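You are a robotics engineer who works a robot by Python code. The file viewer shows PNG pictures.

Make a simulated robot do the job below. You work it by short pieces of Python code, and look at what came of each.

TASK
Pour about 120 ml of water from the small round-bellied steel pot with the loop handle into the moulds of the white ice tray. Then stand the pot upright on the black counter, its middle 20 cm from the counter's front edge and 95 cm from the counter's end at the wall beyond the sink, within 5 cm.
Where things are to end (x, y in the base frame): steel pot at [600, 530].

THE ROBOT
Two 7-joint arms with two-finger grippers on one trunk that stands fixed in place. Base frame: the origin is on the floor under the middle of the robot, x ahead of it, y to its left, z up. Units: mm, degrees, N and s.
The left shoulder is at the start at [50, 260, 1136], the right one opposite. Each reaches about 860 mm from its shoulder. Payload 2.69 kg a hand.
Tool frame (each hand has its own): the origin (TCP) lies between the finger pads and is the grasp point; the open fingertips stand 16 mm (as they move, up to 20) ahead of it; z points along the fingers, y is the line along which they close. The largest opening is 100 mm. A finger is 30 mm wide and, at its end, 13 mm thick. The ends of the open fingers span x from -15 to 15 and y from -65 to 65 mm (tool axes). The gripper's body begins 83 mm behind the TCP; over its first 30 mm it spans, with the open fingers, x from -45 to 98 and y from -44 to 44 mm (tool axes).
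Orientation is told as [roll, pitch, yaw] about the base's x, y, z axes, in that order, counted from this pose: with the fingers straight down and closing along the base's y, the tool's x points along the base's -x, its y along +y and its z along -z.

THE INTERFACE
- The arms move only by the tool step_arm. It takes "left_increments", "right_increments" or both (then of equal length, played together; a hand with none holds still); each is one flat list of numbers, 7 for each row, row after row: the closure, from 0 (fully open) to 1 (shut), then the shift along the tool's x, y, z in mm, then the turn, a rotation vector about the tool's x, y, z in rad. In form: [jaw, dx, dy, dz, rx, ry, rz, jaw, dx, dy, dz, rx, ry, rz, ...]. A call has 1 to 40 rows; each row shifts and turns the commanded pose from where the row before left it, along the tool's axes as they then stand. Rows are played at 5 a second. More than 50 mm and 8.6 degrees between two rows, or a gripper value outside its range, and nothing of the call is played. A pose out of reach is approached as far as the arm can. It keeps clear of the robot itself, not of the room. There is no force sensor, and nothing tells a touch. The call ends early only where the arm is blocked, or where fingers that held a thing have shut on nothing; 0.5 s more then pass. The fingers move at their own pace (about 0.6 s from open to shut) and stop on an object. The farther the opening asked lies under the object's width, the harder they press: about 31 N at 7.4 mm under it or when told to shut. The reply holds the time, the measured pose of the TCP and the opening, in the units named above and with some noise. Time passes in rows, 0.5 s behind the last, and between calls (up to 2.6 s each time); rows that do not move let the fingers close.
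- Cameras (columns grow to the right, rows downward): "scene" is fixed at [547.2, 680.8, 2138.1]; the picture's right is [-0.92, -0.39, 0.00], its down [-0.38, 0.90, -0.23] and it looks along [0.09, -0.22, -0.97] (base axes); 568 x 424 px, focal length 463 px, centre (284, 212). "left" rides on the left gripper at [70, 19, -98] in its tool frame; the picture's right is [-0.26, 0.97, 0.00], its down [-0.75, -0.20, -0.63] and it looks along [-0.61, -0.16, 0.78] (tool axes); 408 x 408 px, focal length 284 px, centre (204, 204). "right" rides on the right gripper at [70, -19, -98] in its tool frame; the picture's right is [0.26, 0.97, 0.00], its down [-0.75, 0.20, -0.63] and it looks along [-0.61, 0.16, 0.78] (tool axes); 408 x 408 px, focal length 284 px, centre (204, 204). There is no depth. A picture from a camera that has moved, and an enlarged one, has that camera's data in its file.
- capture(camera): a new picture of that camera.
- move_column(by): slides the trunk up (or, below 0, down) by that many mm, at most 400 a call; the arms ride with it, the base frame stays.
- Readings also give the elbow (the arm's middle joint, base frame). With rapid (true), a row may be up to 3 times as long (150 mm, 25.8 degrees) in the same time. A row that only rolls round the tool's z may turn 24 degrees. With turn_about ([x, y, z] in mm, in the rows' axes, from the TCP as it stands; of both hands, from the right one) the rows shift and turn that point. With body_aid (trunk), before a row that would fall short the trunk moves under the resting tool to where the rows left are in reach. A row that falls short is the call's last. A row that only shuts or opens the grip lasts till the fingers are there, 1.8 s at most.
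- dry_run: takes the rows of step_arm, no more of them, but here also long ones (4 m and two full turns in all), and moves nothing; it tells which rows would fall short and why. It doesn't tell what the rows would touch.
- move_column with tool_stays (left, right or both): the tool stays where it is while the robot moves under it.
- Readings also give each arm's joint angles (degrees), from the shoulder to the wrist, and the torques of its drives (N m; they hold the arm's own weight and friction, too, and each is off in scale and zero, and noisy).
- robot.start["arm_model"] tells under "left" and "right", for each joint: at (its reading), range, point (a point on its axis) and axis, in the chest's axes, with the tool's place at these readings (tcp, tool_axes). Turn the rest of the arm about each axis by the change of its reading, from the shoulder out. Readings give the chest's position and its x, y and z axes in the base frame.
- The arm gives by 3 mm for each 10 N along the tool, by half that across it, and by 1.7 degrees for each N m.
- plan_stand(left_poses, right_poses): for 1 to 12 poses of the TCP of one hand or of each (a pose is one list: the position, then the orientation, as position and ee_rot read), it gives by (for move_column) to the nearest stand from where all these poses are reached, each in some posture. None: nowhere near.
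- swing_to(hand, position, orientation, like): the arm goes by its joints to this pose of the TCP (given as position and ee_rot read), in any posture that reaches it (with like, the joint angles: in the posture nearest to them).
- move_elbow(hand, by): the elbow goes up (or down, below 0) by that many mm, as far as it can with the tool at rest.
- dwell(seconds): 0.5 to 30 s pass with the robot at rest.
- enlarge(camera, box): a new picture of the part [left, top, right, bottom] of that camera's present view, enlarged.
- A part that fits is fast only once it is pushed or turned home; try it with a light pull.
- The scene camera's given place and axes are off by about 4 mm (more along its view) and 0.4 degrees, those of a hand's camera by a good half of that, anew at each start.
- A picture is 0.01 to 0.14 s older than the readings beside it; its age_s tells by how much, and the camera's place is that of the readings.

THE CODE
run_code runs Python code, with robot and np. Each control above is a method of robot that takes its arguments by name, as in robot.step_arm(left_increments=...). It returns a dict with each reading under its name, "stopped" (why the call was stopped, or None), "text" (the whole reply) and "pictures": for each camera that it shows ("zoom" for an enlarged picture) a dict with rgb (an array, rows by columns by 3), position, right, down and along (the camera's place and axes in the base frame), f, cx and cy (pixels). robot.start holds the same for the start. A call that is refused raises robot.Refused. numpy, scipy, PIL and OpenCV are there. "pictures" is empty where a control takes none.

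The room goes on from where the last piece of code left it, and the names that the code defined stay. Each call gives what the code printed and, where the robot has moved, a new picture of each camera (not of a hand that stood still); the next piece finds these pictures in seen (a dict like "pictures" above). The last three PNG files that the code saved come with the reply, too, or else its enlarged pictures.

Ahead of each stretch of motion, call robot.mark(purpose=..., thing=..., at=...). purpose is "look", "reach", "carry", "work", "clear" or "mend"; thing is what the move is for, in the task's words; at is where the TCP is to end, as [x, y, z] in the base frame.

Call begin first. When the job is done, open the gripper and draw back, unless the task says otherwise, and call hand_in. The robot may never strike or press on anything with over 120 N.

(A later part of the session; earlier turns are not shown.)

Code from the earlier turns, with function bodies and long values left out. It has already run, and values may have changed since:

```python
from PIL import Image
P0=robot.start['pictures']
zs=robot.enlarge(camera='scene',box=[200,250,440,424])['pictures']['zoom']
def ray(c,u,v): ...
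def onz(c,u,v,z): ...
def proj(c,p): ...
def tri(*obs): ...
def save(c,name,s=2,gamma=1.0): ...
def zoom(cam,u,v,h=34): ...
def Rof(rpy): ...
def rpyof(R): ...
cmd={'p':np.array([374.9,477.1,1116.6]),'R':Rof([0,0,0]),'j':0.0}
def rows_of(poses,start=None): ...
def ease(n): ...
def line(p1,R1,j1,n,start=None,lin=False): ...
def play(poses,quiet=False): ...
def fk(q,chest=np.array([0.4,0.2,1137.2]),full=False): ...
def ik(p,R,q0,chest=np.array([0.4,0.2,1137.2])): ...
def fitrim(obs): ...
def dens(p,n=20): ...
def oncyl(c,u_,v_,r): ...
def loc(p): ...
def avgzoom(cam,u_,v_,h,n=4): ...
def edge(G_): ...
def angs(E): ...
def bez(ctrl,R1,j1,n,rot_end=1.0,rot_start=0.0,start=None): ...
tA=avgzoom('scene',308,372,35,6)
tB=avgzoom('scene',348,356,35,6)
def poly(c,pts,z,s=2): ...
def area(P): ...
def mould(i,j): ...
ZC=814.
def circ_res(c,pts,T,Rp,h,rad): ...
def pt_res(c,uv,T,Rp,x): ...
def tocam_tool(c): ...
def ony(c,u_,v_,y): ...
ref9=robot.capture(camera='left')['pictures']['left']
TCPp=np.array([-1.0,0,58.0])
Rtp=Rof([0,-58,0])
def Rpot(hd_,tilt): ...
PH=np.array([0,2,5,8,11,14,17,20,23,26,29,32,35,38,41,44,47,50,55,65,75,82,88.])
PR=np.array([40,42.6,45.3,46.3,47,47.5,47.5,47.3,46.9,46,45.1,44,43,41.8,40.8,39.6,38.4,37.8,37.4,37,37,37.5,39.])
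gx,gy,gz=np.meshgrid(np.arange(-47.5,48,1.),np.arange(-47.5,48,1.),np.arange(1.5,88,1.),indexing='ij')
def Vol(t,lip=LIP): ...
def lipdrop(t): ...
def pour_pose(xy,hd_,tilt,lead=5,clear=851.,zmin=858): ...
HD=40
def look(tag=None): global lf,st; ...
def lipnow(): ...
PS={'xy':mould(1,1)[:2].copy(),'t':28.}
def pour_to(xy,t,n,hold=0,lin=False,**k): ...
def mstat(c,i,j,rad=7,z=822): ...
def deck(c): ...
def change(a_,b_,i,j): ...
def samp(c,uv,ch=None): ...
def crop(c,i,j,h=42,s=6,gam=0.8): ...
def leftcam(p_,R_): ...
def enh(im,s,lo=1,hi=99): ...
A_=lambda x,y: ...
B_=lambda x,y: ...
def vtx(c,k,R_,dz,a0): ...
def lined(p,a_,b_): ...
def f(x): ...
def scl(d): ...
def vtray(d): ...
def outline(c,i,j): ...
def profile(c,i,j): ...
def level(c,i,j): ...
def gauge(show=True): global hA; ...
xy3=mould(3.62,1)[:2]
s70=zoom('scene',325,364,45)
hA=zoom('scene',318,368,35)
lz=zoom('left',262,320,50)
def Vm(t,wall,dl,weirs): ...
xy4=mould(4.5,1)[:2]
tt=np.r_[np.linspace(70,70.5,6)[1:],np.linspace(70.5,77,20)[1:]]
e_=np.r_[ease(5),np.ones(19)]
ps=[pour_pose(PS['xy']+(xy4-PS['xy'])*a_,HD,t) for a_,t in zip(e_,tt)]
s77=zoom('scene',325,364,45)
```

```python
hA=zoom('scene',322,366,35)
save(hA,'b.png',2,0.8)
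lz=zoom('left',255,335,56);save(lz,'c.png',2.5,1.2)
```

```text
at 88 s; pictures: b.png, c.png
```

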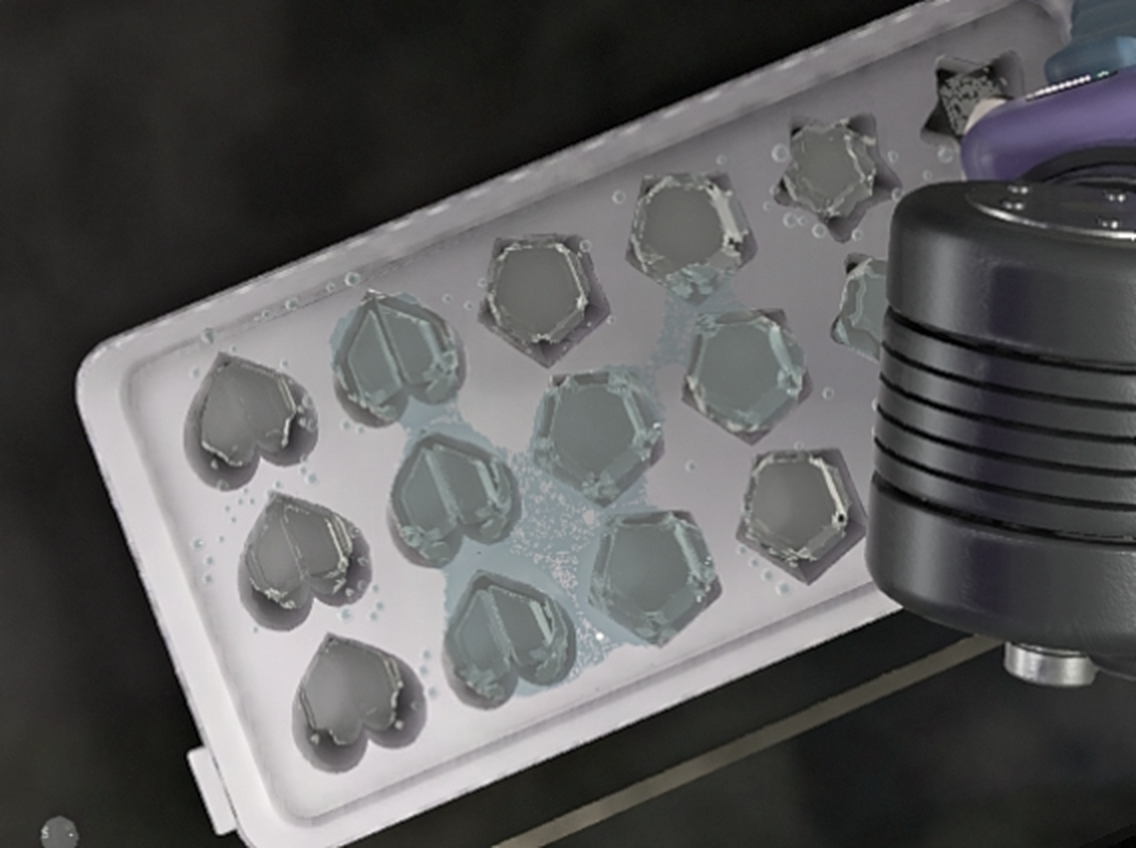

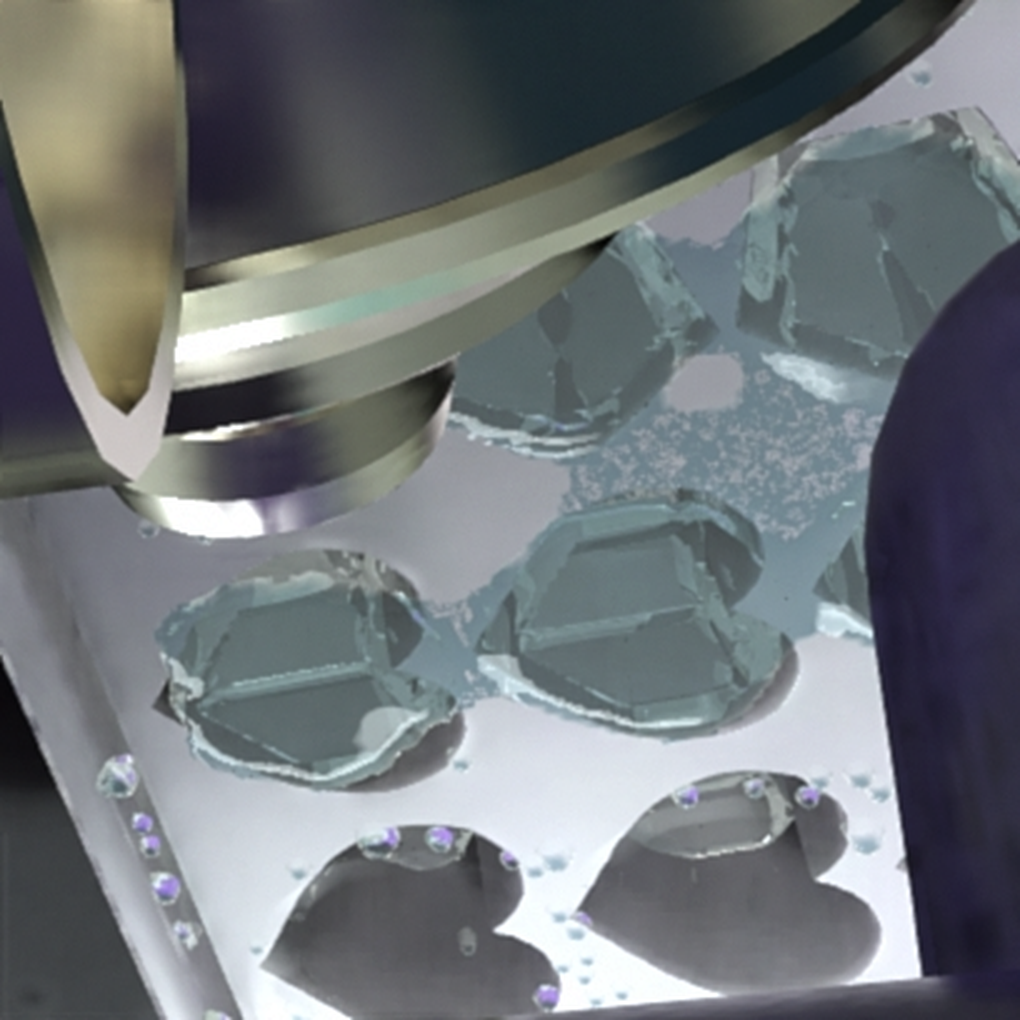

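```python
xy5=mould(5.2,1)[:2]
robot.mark(purpose='work',thing='pour water from the steel pot into the ice tray moulds',at=list(map(float,pour_pose(xy5,HD,85)[0])))
tt=np.r_[np.linspace(77,77.5,6)[1:],np.linspace(77.5,85,22)[1:]];e_=np.r_[ease(5),np.ones(21)]
ps=[pour_pose(PS['xy']+(xy5-PS['xy'])*a_,HD,t) for a_,t in zip(e_,tt)]
txt=robot.dry_run(left_increments=rows_of(ps))['text'];print(txt)
if 'every row' in txt:
    r=play(ps);PS['xy']=xy5;PS['t']=85
    s85=zoom('scene',335,362,50);save(s85,'a.png',2,0.8)
```

```text
every row is in reach
t 94.4 stopped None cmd [290.77 639.38 913.19] [-0. 27. 40.]
   left_position [290.9, 637.8, 913.3]
   left_ee_rot [0.2, 27.2, 40.2]
   left_gripper_width 78.3
   left_joint angles [22.7, 92.5, -32.9, 75.3, 105.7, -105.6, 24.5]
   left_joint torques [6.59, 15.39, 7.52, -0.97, 0.21, -0.65, 0.06]
   left_elbow [66.4, 587.9, 1147.3]
   chest position [0.6, 0.5, 1137.7]
at 95 s; pictures: scene, left, a.png
```

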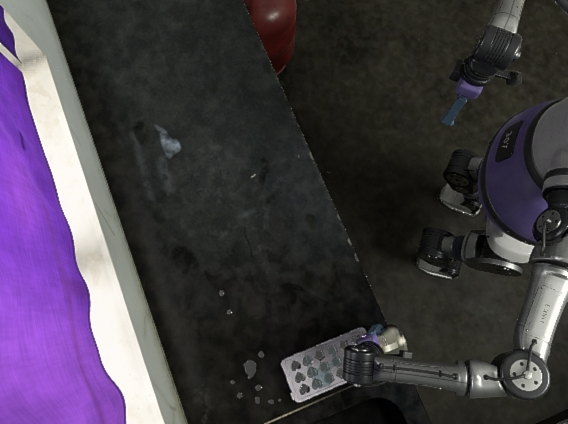

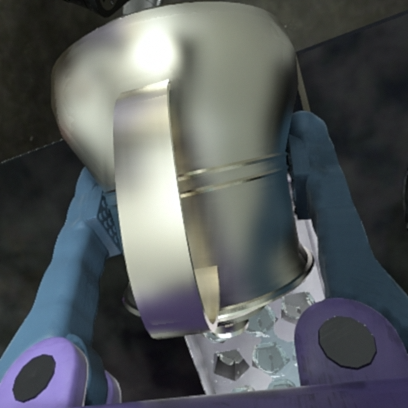

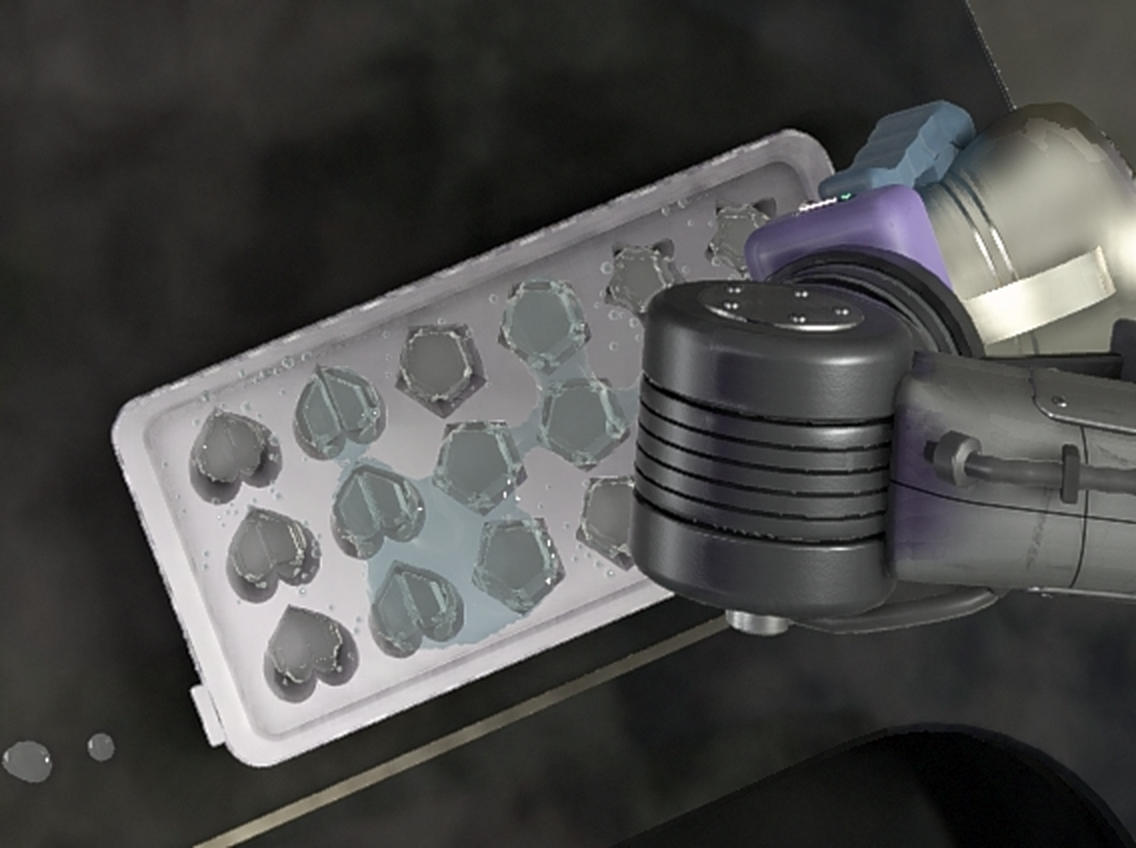

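```python
lz85=zoom('left',255,335,56);save(lz85,'c.png',2.5,1.2)
robot.mark(purpose='work',thing='turn the steel pot back to end the pour',at=list(map(float,pour_pose(xy5,HD,35)[0])))
r=pour_to(xy5,35,13)
s35=zoom('scene',335,362,50);save(s35,'a.png',2,0.8)
hB=zoom('scene',348,356,35);save(hB,'b.png',2,0.8)
```

```text
t 101.5 stopped None cmd [266.3  618.85 922.03] [  0. -23.  40.]
   left_position [264.4, 616.9, 922.1]
   left_ee_rot [0.0, -22.9, 39.9]
   left_gripper_width 78.3
   left_joint angles [29.3, 130.2, -65.9, 123.2, 85.1, -32.7, 52.7]
   left_joint torques [1.54, 11.59, 5.96, -2.3, -0.14, 0.28, -0.01]
   left_elbow [-37.8, 525.2, 1315.5]
   chest position [0.5, 0.2, 1137.7]
at 102 s; pictures: scene, left, c.png, a.png, b.png
```

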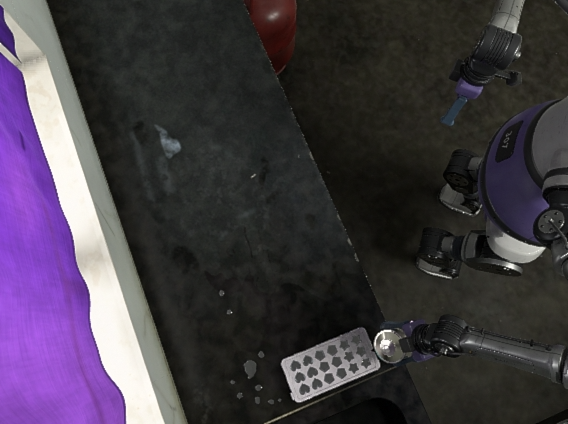

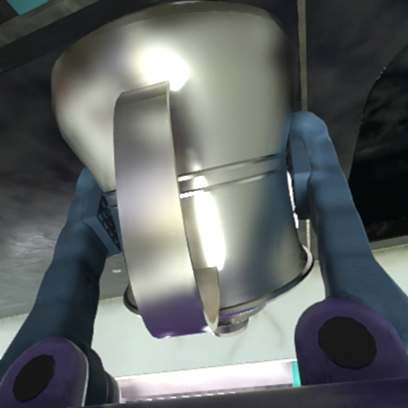

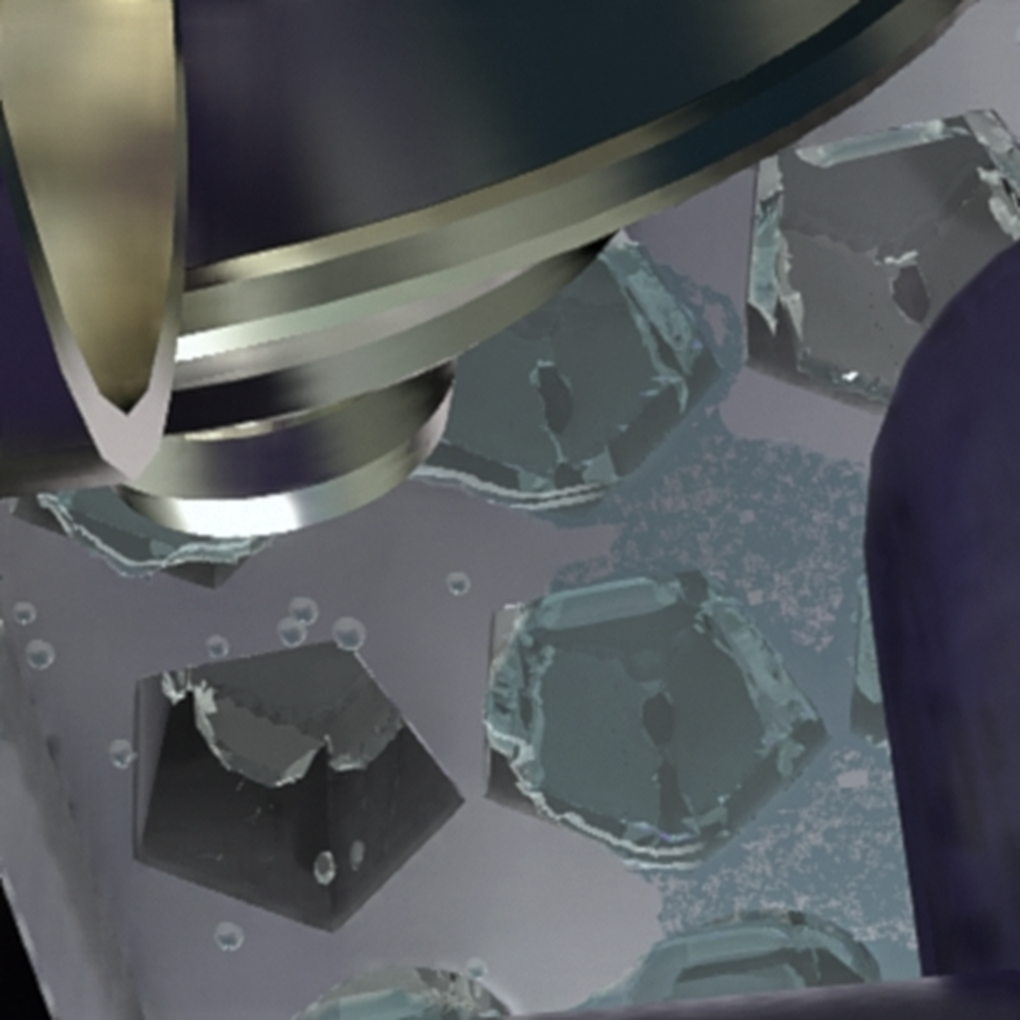

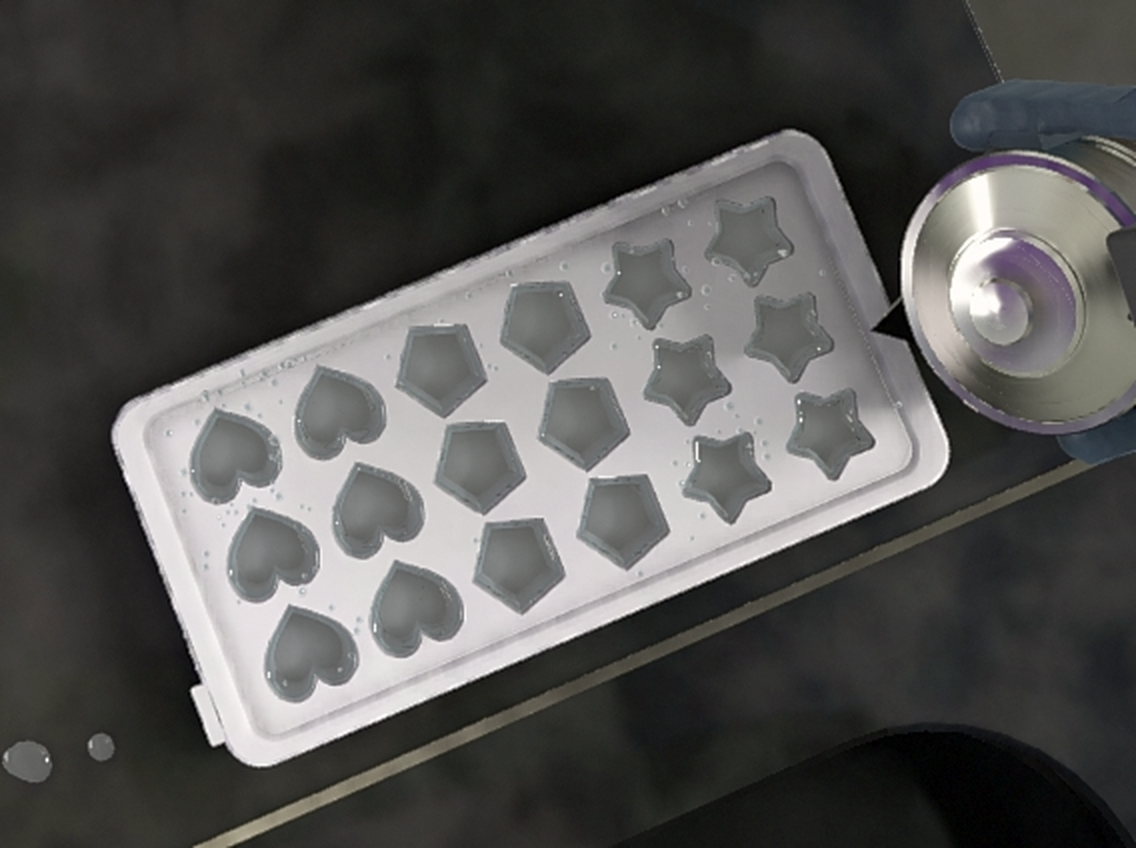

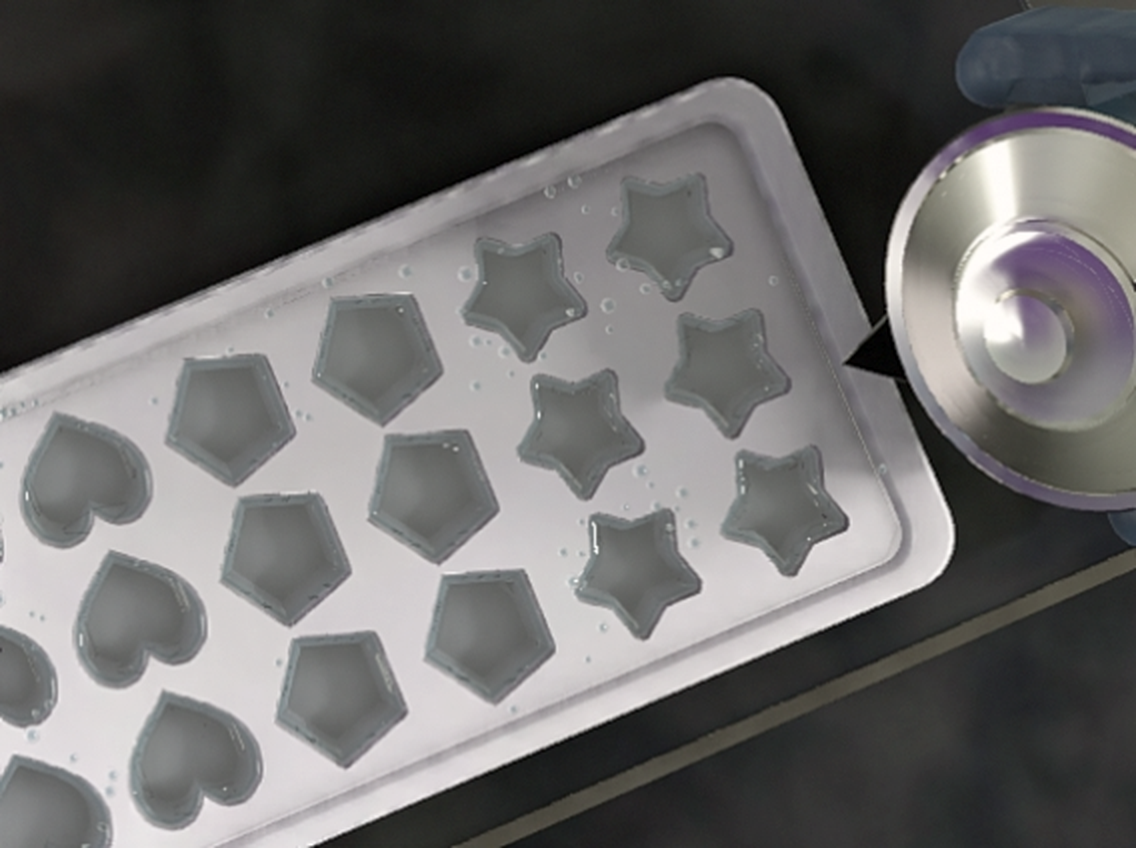

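```python
hA=avgzoom('scene',308,372,35,4);hB=avgzoom('scene',348,356,35,4)
for i in range(6): print(i,[level(hA if i<3 else hB,i,j) for j in range(3)])
Image.fromarray(np.vstack([np.hstack([crop(tA,1,1),crop(tB,3,1),crop(tB,5,2)]),np.hstack([crop(hA,1,1),crop(hB,3,1),crop(hB,5,2)])])).save('a.png')
for ij,c0,c1 in [((1,1),tA,hA),((3,1),tB,hB),((3,2),tB,hB)]:
    ds,v=profile(c1,*ij);_,v0=profile(c0,*ij)
    print(ij,ds[:130:10]);print(v.mean(1)[:130:10].round());print(v0.mean(1)[:130:10].round());print((v[:,1]-v[:,0])[:130:10].round(1));print((v0[:,1]-v0[:,0])[:130:10].round(1))
```

```text
0 [(4.5, 3.6), (3.9, 3.1), (4.3, 3.0)]
1 [(4.3, 3.4), (4.4, 3.2), (3.8, 2.9)]
2 [(5.0, 3.6), (4.4, 3.4), (4.6, 3.3)]
3 [(4.4, 3.6), (4.4, 3.5), (4.6, 3.3)]
4 [(3.6, 3.5), (3.8, 3.7), (3.4, 3.3)]
5 [(3.6, 3.9), (3.5, 3.6), (3.2, 3.4)]
(1, 1) [-3. -2. -1.  0.  1.  2.  3.  4.  5.  6.  7.  8.  9.]
[212. 208. 189. 156. 125. 109. 109. 113. 110. 103.  96.  92.  91.]
[207. 203. 185. 154. 122. 105. 100.  99.  97.  94.  90.  87.  84.]
[-4.  -3.8 -3.7 -3.6 -3.3 -2.7 -1.7 -0.2  1.5  2.8  3.7  4.   3.8]
[-4.  -3.9 -4.  -4.1 -4.4 -4.7 -5.  -5.2 -5.3 -5.3 -5.3 -5.2 -5.2]
(3, 1) [-3. -2. -1.  0.  1.  2.  3.  4.  5.  6.  7.  8.  9.]
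[189. 190. 178. 145. 112.  96.  97. 102. 104. 102.  98.  95.  94.]
[170. 171. 160. 131. 101.  89.  89.  90.  90.  87.  84.  81.  79.]
[-4.7 -4.7 -4.6 -4.4 -4.1 -3.6 -2.8 -1.7 -0.3  1.1  2.1  2.8  3.1]
[-4.7 -4.5 -4.4 -4.3 -4.3 -4.4 -4.6 -4.7 -4.8 -4.8 -4.7 -4.7 -4.7]
(3, 2) [-3. -2. -1.  0.  1.  2.  3.  4.  5.  6.  7.  8.  9.]
[204. 204. 187. 149. 111.  96.  98. 103. 104.  99.  93.  89.  89.]
[175. 176. 163. 131.  99.  87.  87.  88.  86.  83.  80.  77.  75.]
[-4.7 -4.5 -4.3 -4.1 -3.8 -3.3 -2.3 -1.   0.5  2.   2.9  3.4  3.5]
[-4.2 -4.1 -4.  -4.  -4.1 -4.1 -4.3 -4.5 -4.6 -4.6 -4.6 -4.6 -4.5]
at 102 s; pictures: a.png
```

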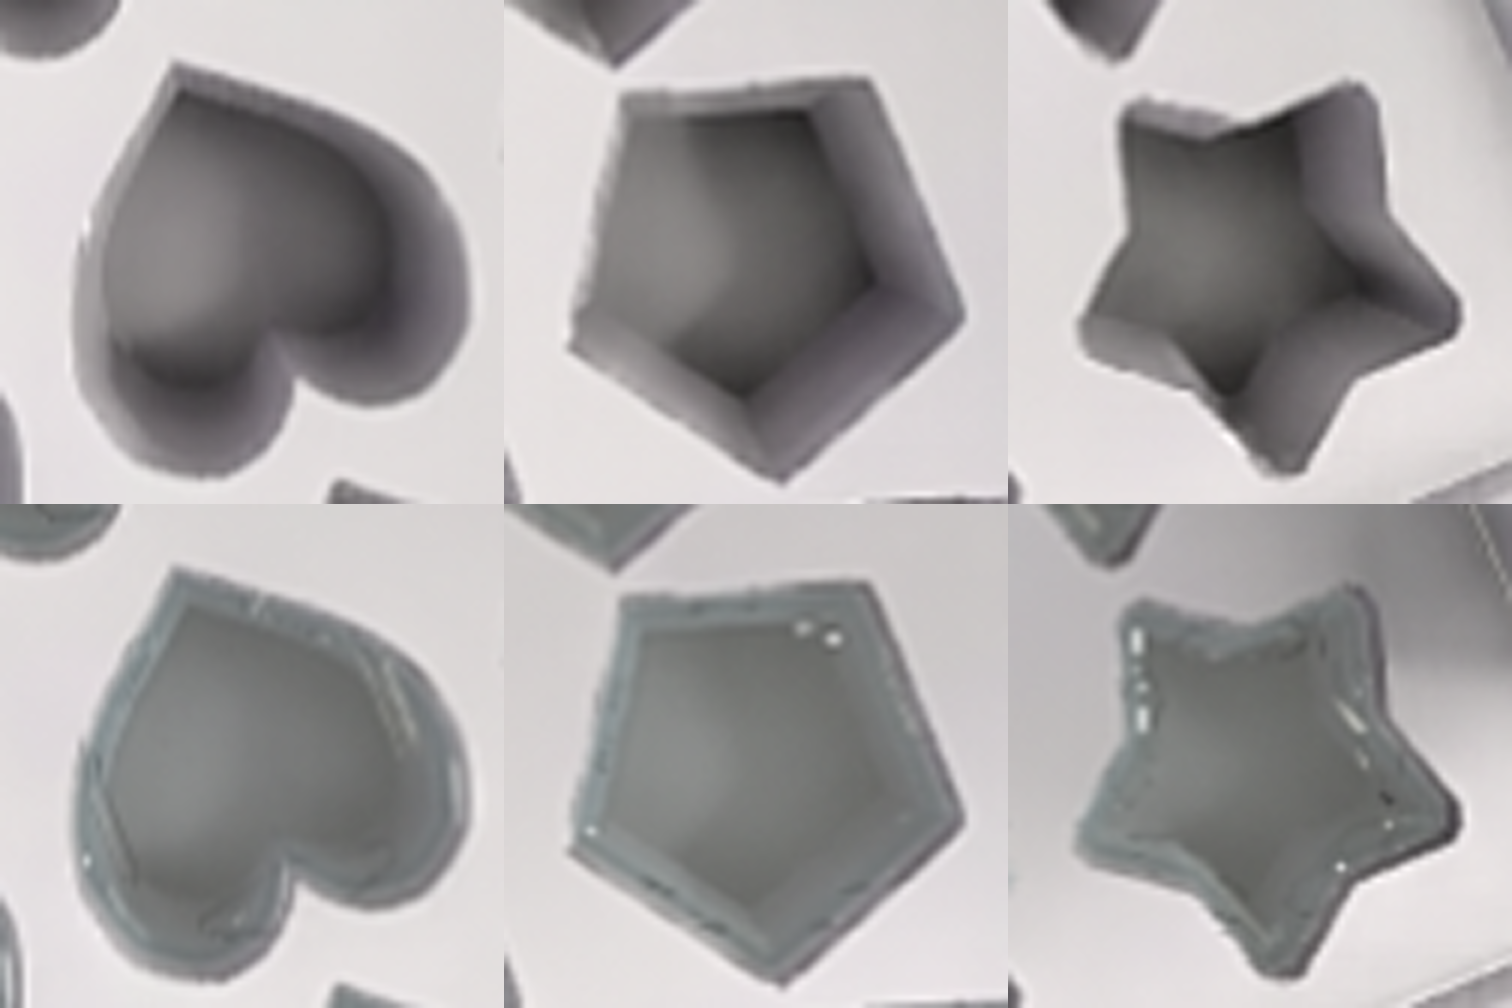

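```python
HF=27
Rp=Rpot(HF,0);GF=np.array([600,530,813.4])+Rp@TCPp;RF=Rp@Rtp
ps=bez([cmd['p']+[110,-45,15],GF+[-30,3,75],GF+[0,0,45],GF],RF,1.0,20,rot_end=0.6)
for p_,R_,_ in ps[::2]:
    Rp_=R_@Rtp.T;b_=p_-Rp_@TCPp;print(p_,round((b_+Rp_@[42,0,1])[2]),end=' | ')
txt=robot.dry_run(left_increments=rows_of(ps))['text'];print(txt)
if 'every row' in txt:
    robot.mark(purpose='carry',thing='small steel pot, to its place on the black counter',at=list(map(float,GF)))
    r=play(ps)
    lf=robot.capture(camera='left')['pictures']['left']
    save(np.hstack([ref9['rgb'],lf['rgb']]),'a.png',2,0.7)
    sf=zoom('scene',295,265,40);save(sf,'b.png',2,0.6)
```

```text
[269.02 617.74 922.4 ] 851 | [291.59 609.12 925.18] 854 | [338.48 593.36 929.69] 860 | [405.56 573.79 933.47] 866 | [478.53 555.05 933.04] 869 | [539.2  541.13 925.83] 868 | [576.99 533.37 912.17] 855 | [593.75 530.34 895.55] 839 | [598.49 529.62 880.93] 824 | [599.1  529.55 872.5 ] 816 | every row is in reach
t 106.0 stopped None cmd [599.11 529.55 871.4 ] [  0. -58.  27.]
   left_position [597.9, 530.3, 873.2]
   left_ee_rot [0.1, -58.1, 26.9]
   left_gripper_width 78.3
   left_joint angles [32.3, 65.4, -42.9, 96.2, 14.9, -53.3, 70.7]
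   left_joint torques [11.1, 9.2, 8.57, 2.29, -0.8, 0.46, -0.02]
   left_elbow [142.0, 554.7, 1019.8]
   chest position [0.4, 0.3, 1137.7]
at 106 s; pictures: scene, left, a.png, b.png
```

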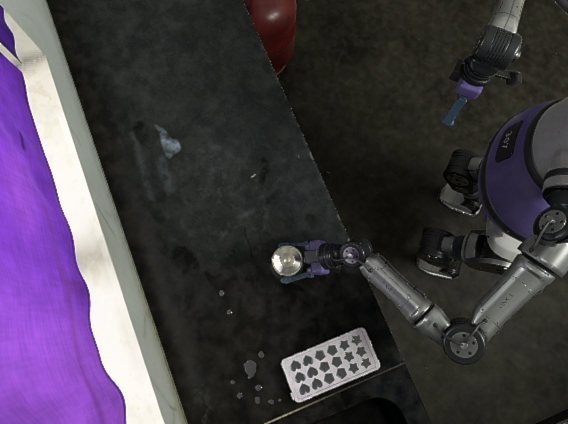

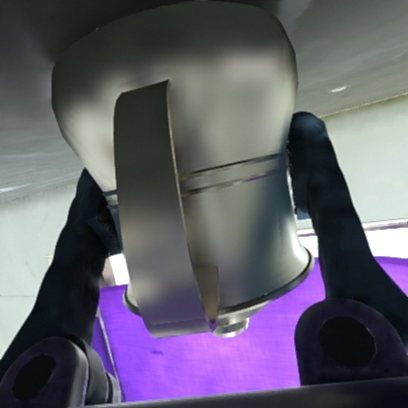

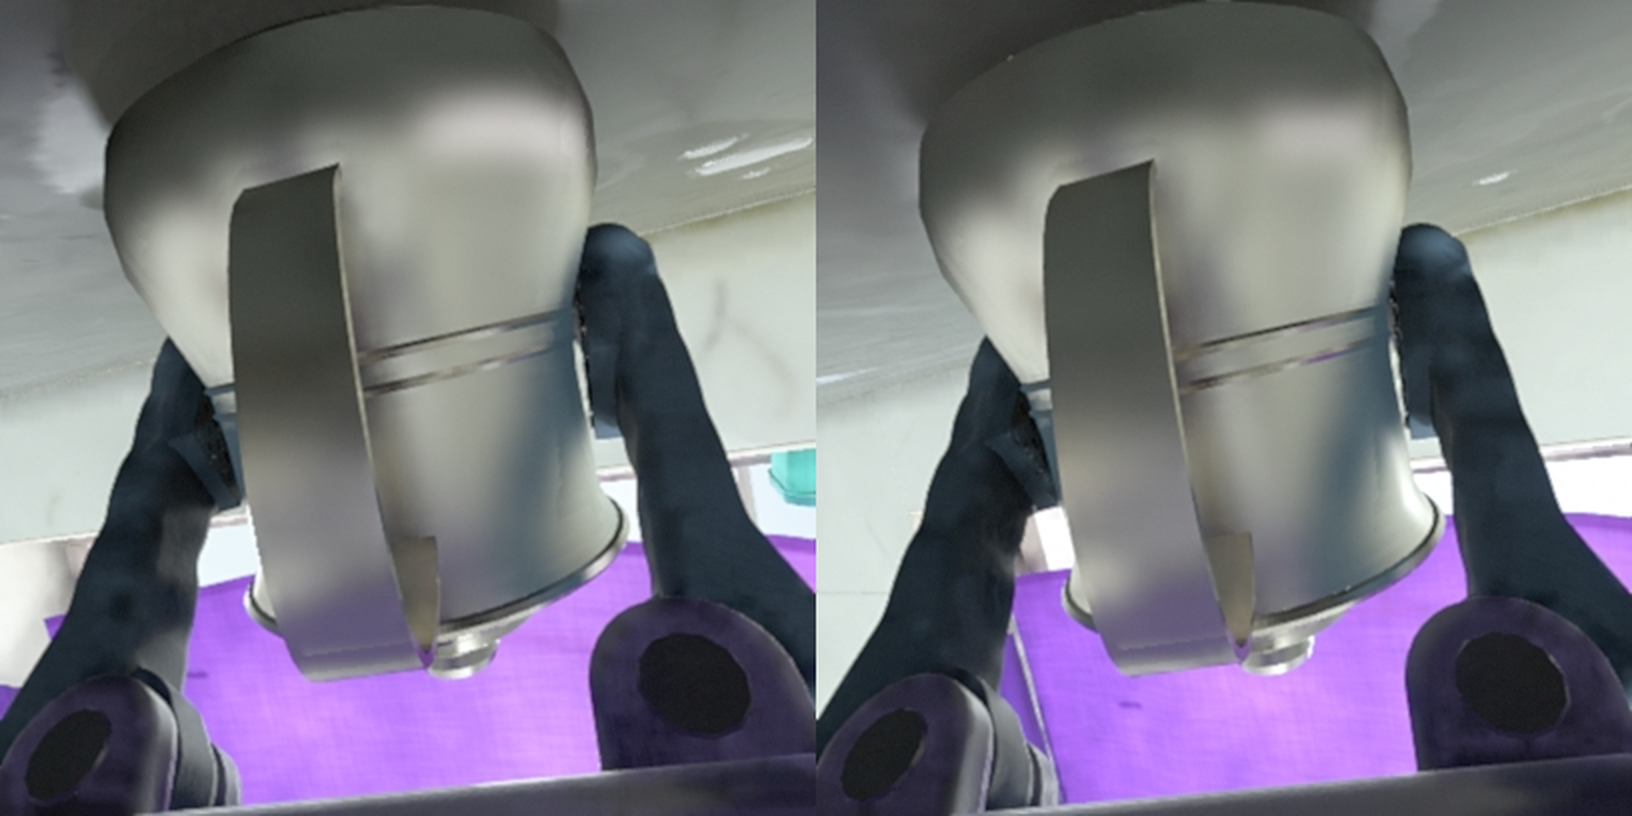

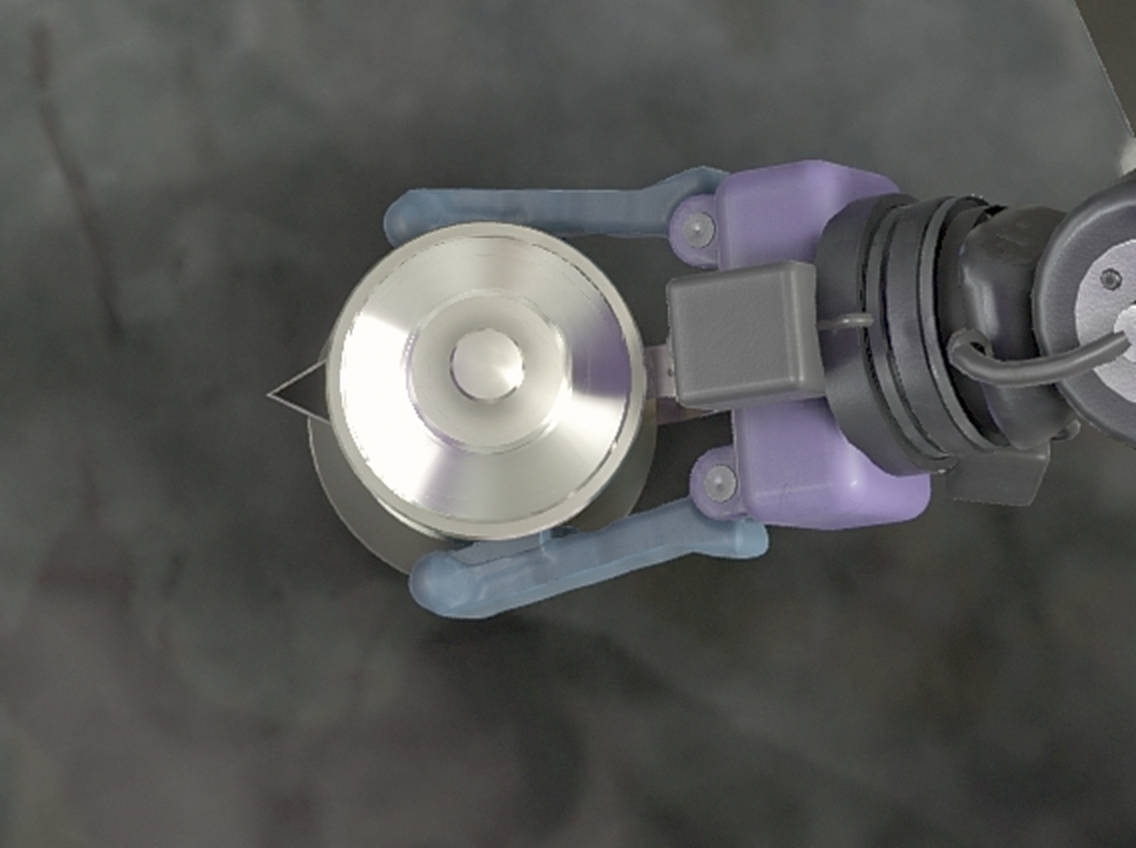

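```python
end=GF-150*RF[:,2]+[0,0,45]
robot.mark(purpose='clear',thing='small steel pot',at=list(map(float,end)))
ps=[(GF,RF,0.2),(GF,RF,0.0)]
ps+=bez([GF-90*RF[:,2],end],RF,0.0,10,start={'p':GF,'R':RF,'j':0.0})
r=play(ps)
sf=zoom('scene',295,265,40);save(sf,'a.png',2,0.6)
sw=robot.enlarge(camera='scene',box=[200,250,440,424])['pictures']['zoom']
save(np.hstack([zs['rgb'],sw['rgb']]),'b.png',1.6,0.6)
hA=avgzoom('scene',308,372,35,3);hB=avgzoom('scene',348,356,35,3)
for i in range(6): print(i,[level(hA if i<3 else hB,i,j) for j in range(3)])
```

```text
t 108.7 stopped None cmd [485.77 471.8  995.89] [  0. -58.  27.]
   left_position [484.7, 470.1, 998.2]
   left_ee_rot [0.1, -58.1, 27.1]
   left_gripper_width 99.9
   left_joint angles [29.7, 87.1, -34.7, 130.0, 28.0, -70.8, 80.3]
   left_joint torques [7.18, 8.92, 7.46, 0.49, -0.89, 0.25, 0.01]
   left_elbow [77.3, 588.9, 1120.4]
   chest position [0.4, 0.2, 1137.7]
0 [(5.2, 3.6), (4.0, 3.1), (4.9, 3.0)]
1 [(4.4, 3.3), (4.3, 3.2), (3.4, 2.9)]
2 [(4.6, 3.6), (4.3, 3.4), (4.2, 3.4)]
3 [(4.4, 3.6), (4.1, 3.5), (4.3, 3.3)]
4 [(3.7, 3.5), (3.9, 3.7), (3.2, 3.4)]
5 [(3.8, 3.9), (3.5, 3.6), (3.5, 3.4)]
at 109 s; pictures: scene, left, a.png, b.png
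```

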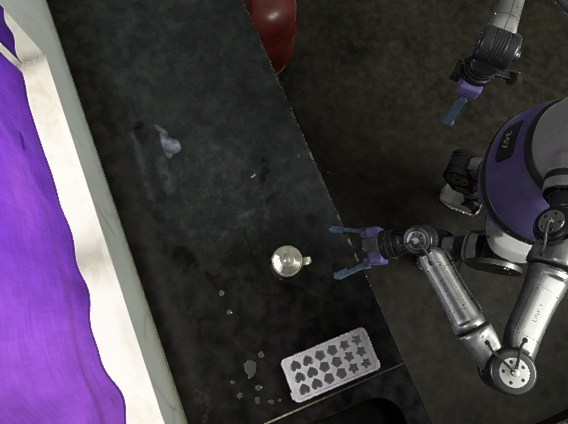

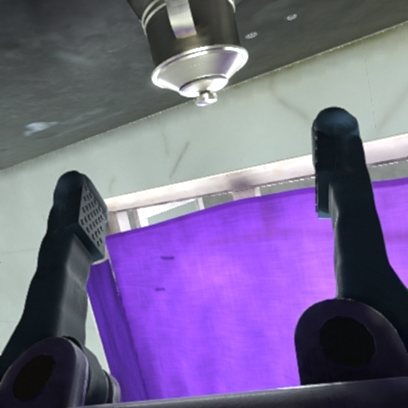

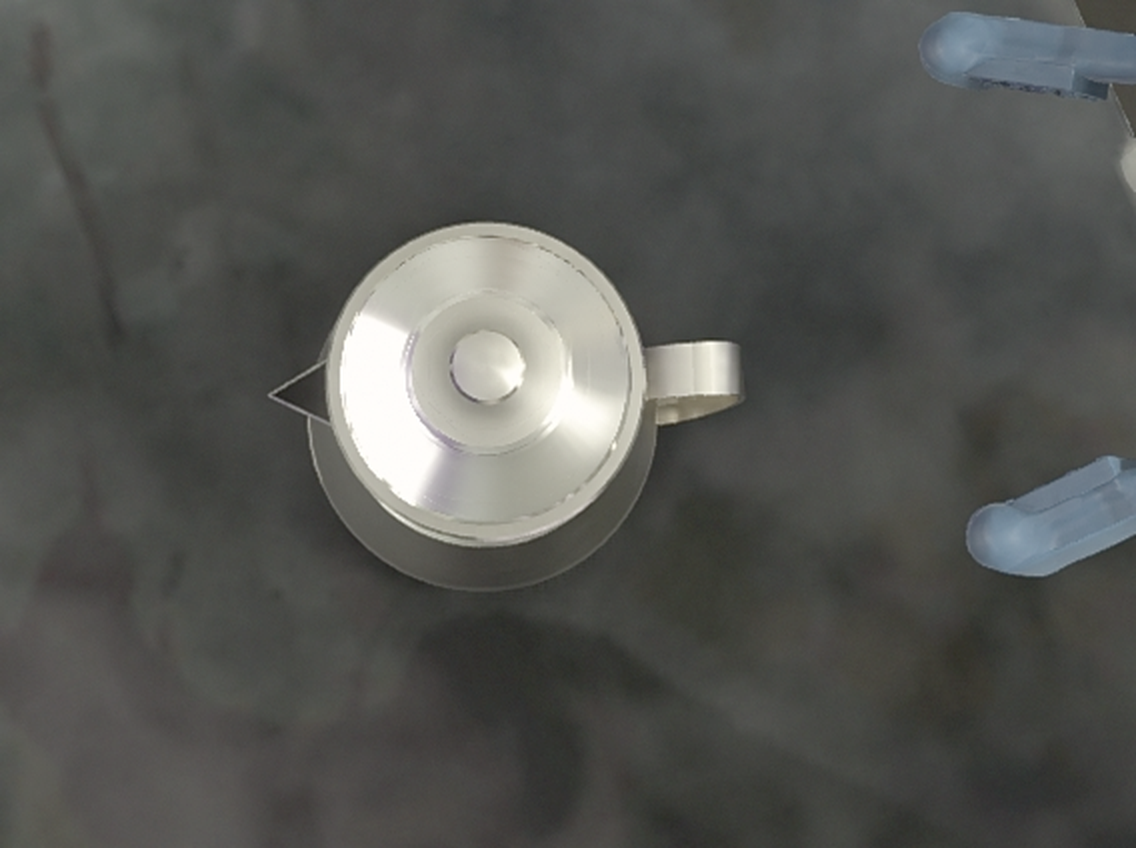

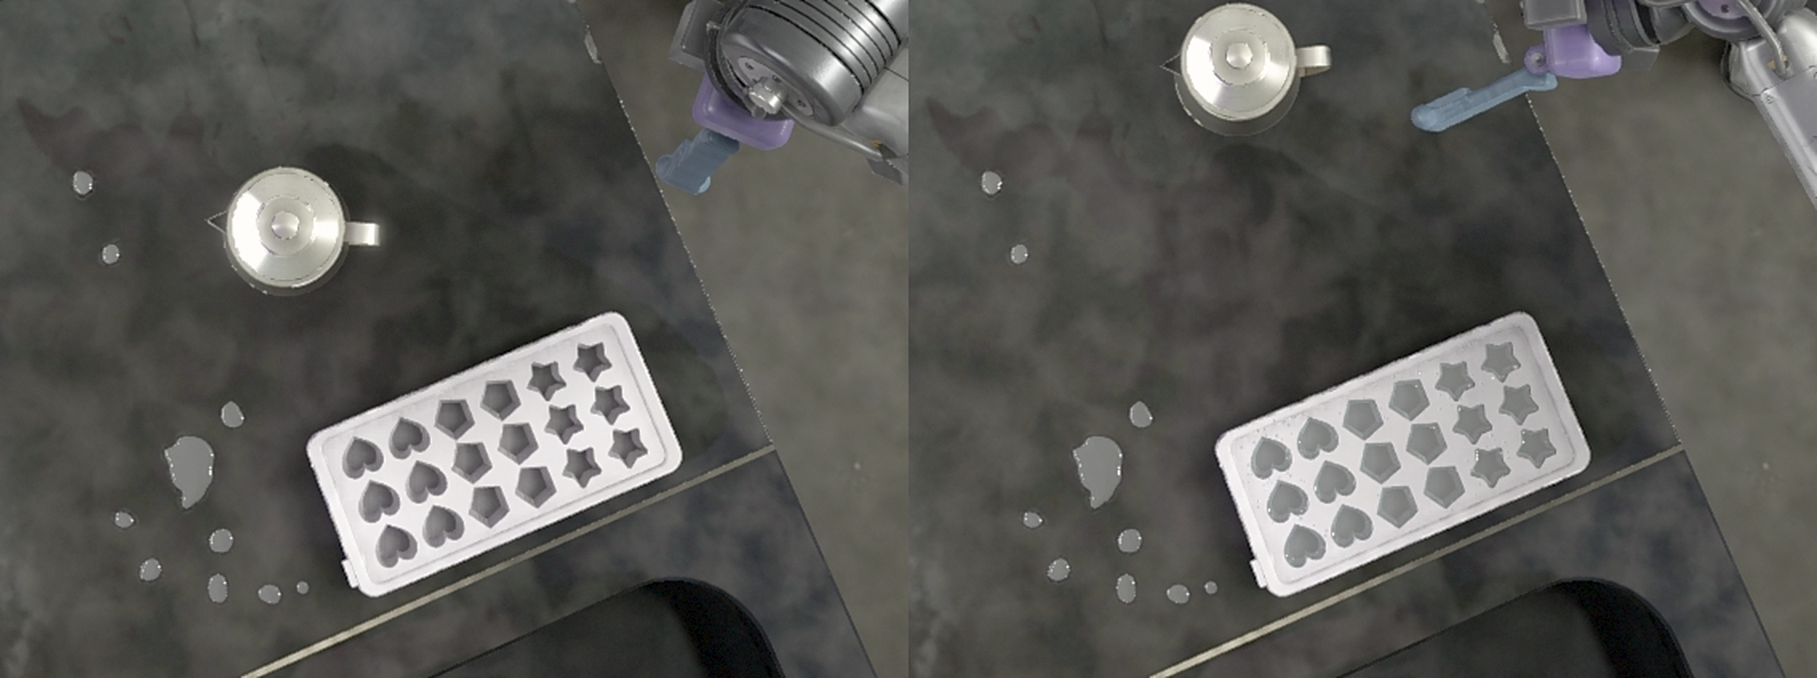

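```python
c_=onz(sf,486/2,380/2,903);e0=onz(P0['scene'],244,0,ZC);e1=onz(zs,485,281,ZC)
print(c_,'from front edge',abs(lined(c_[:2],e0[:2],e1[:2])),'ml',vtray(4.4),vtray(3.4))
```

```text
[602.99 527.13 903.  ] from front edge 197.16422100727988 ml 122.4577291626888 131.68594296964235
at 109 s; pictures: none, as the robot has not moved
```

Request:
hand_in()

```text
Handed in.
```

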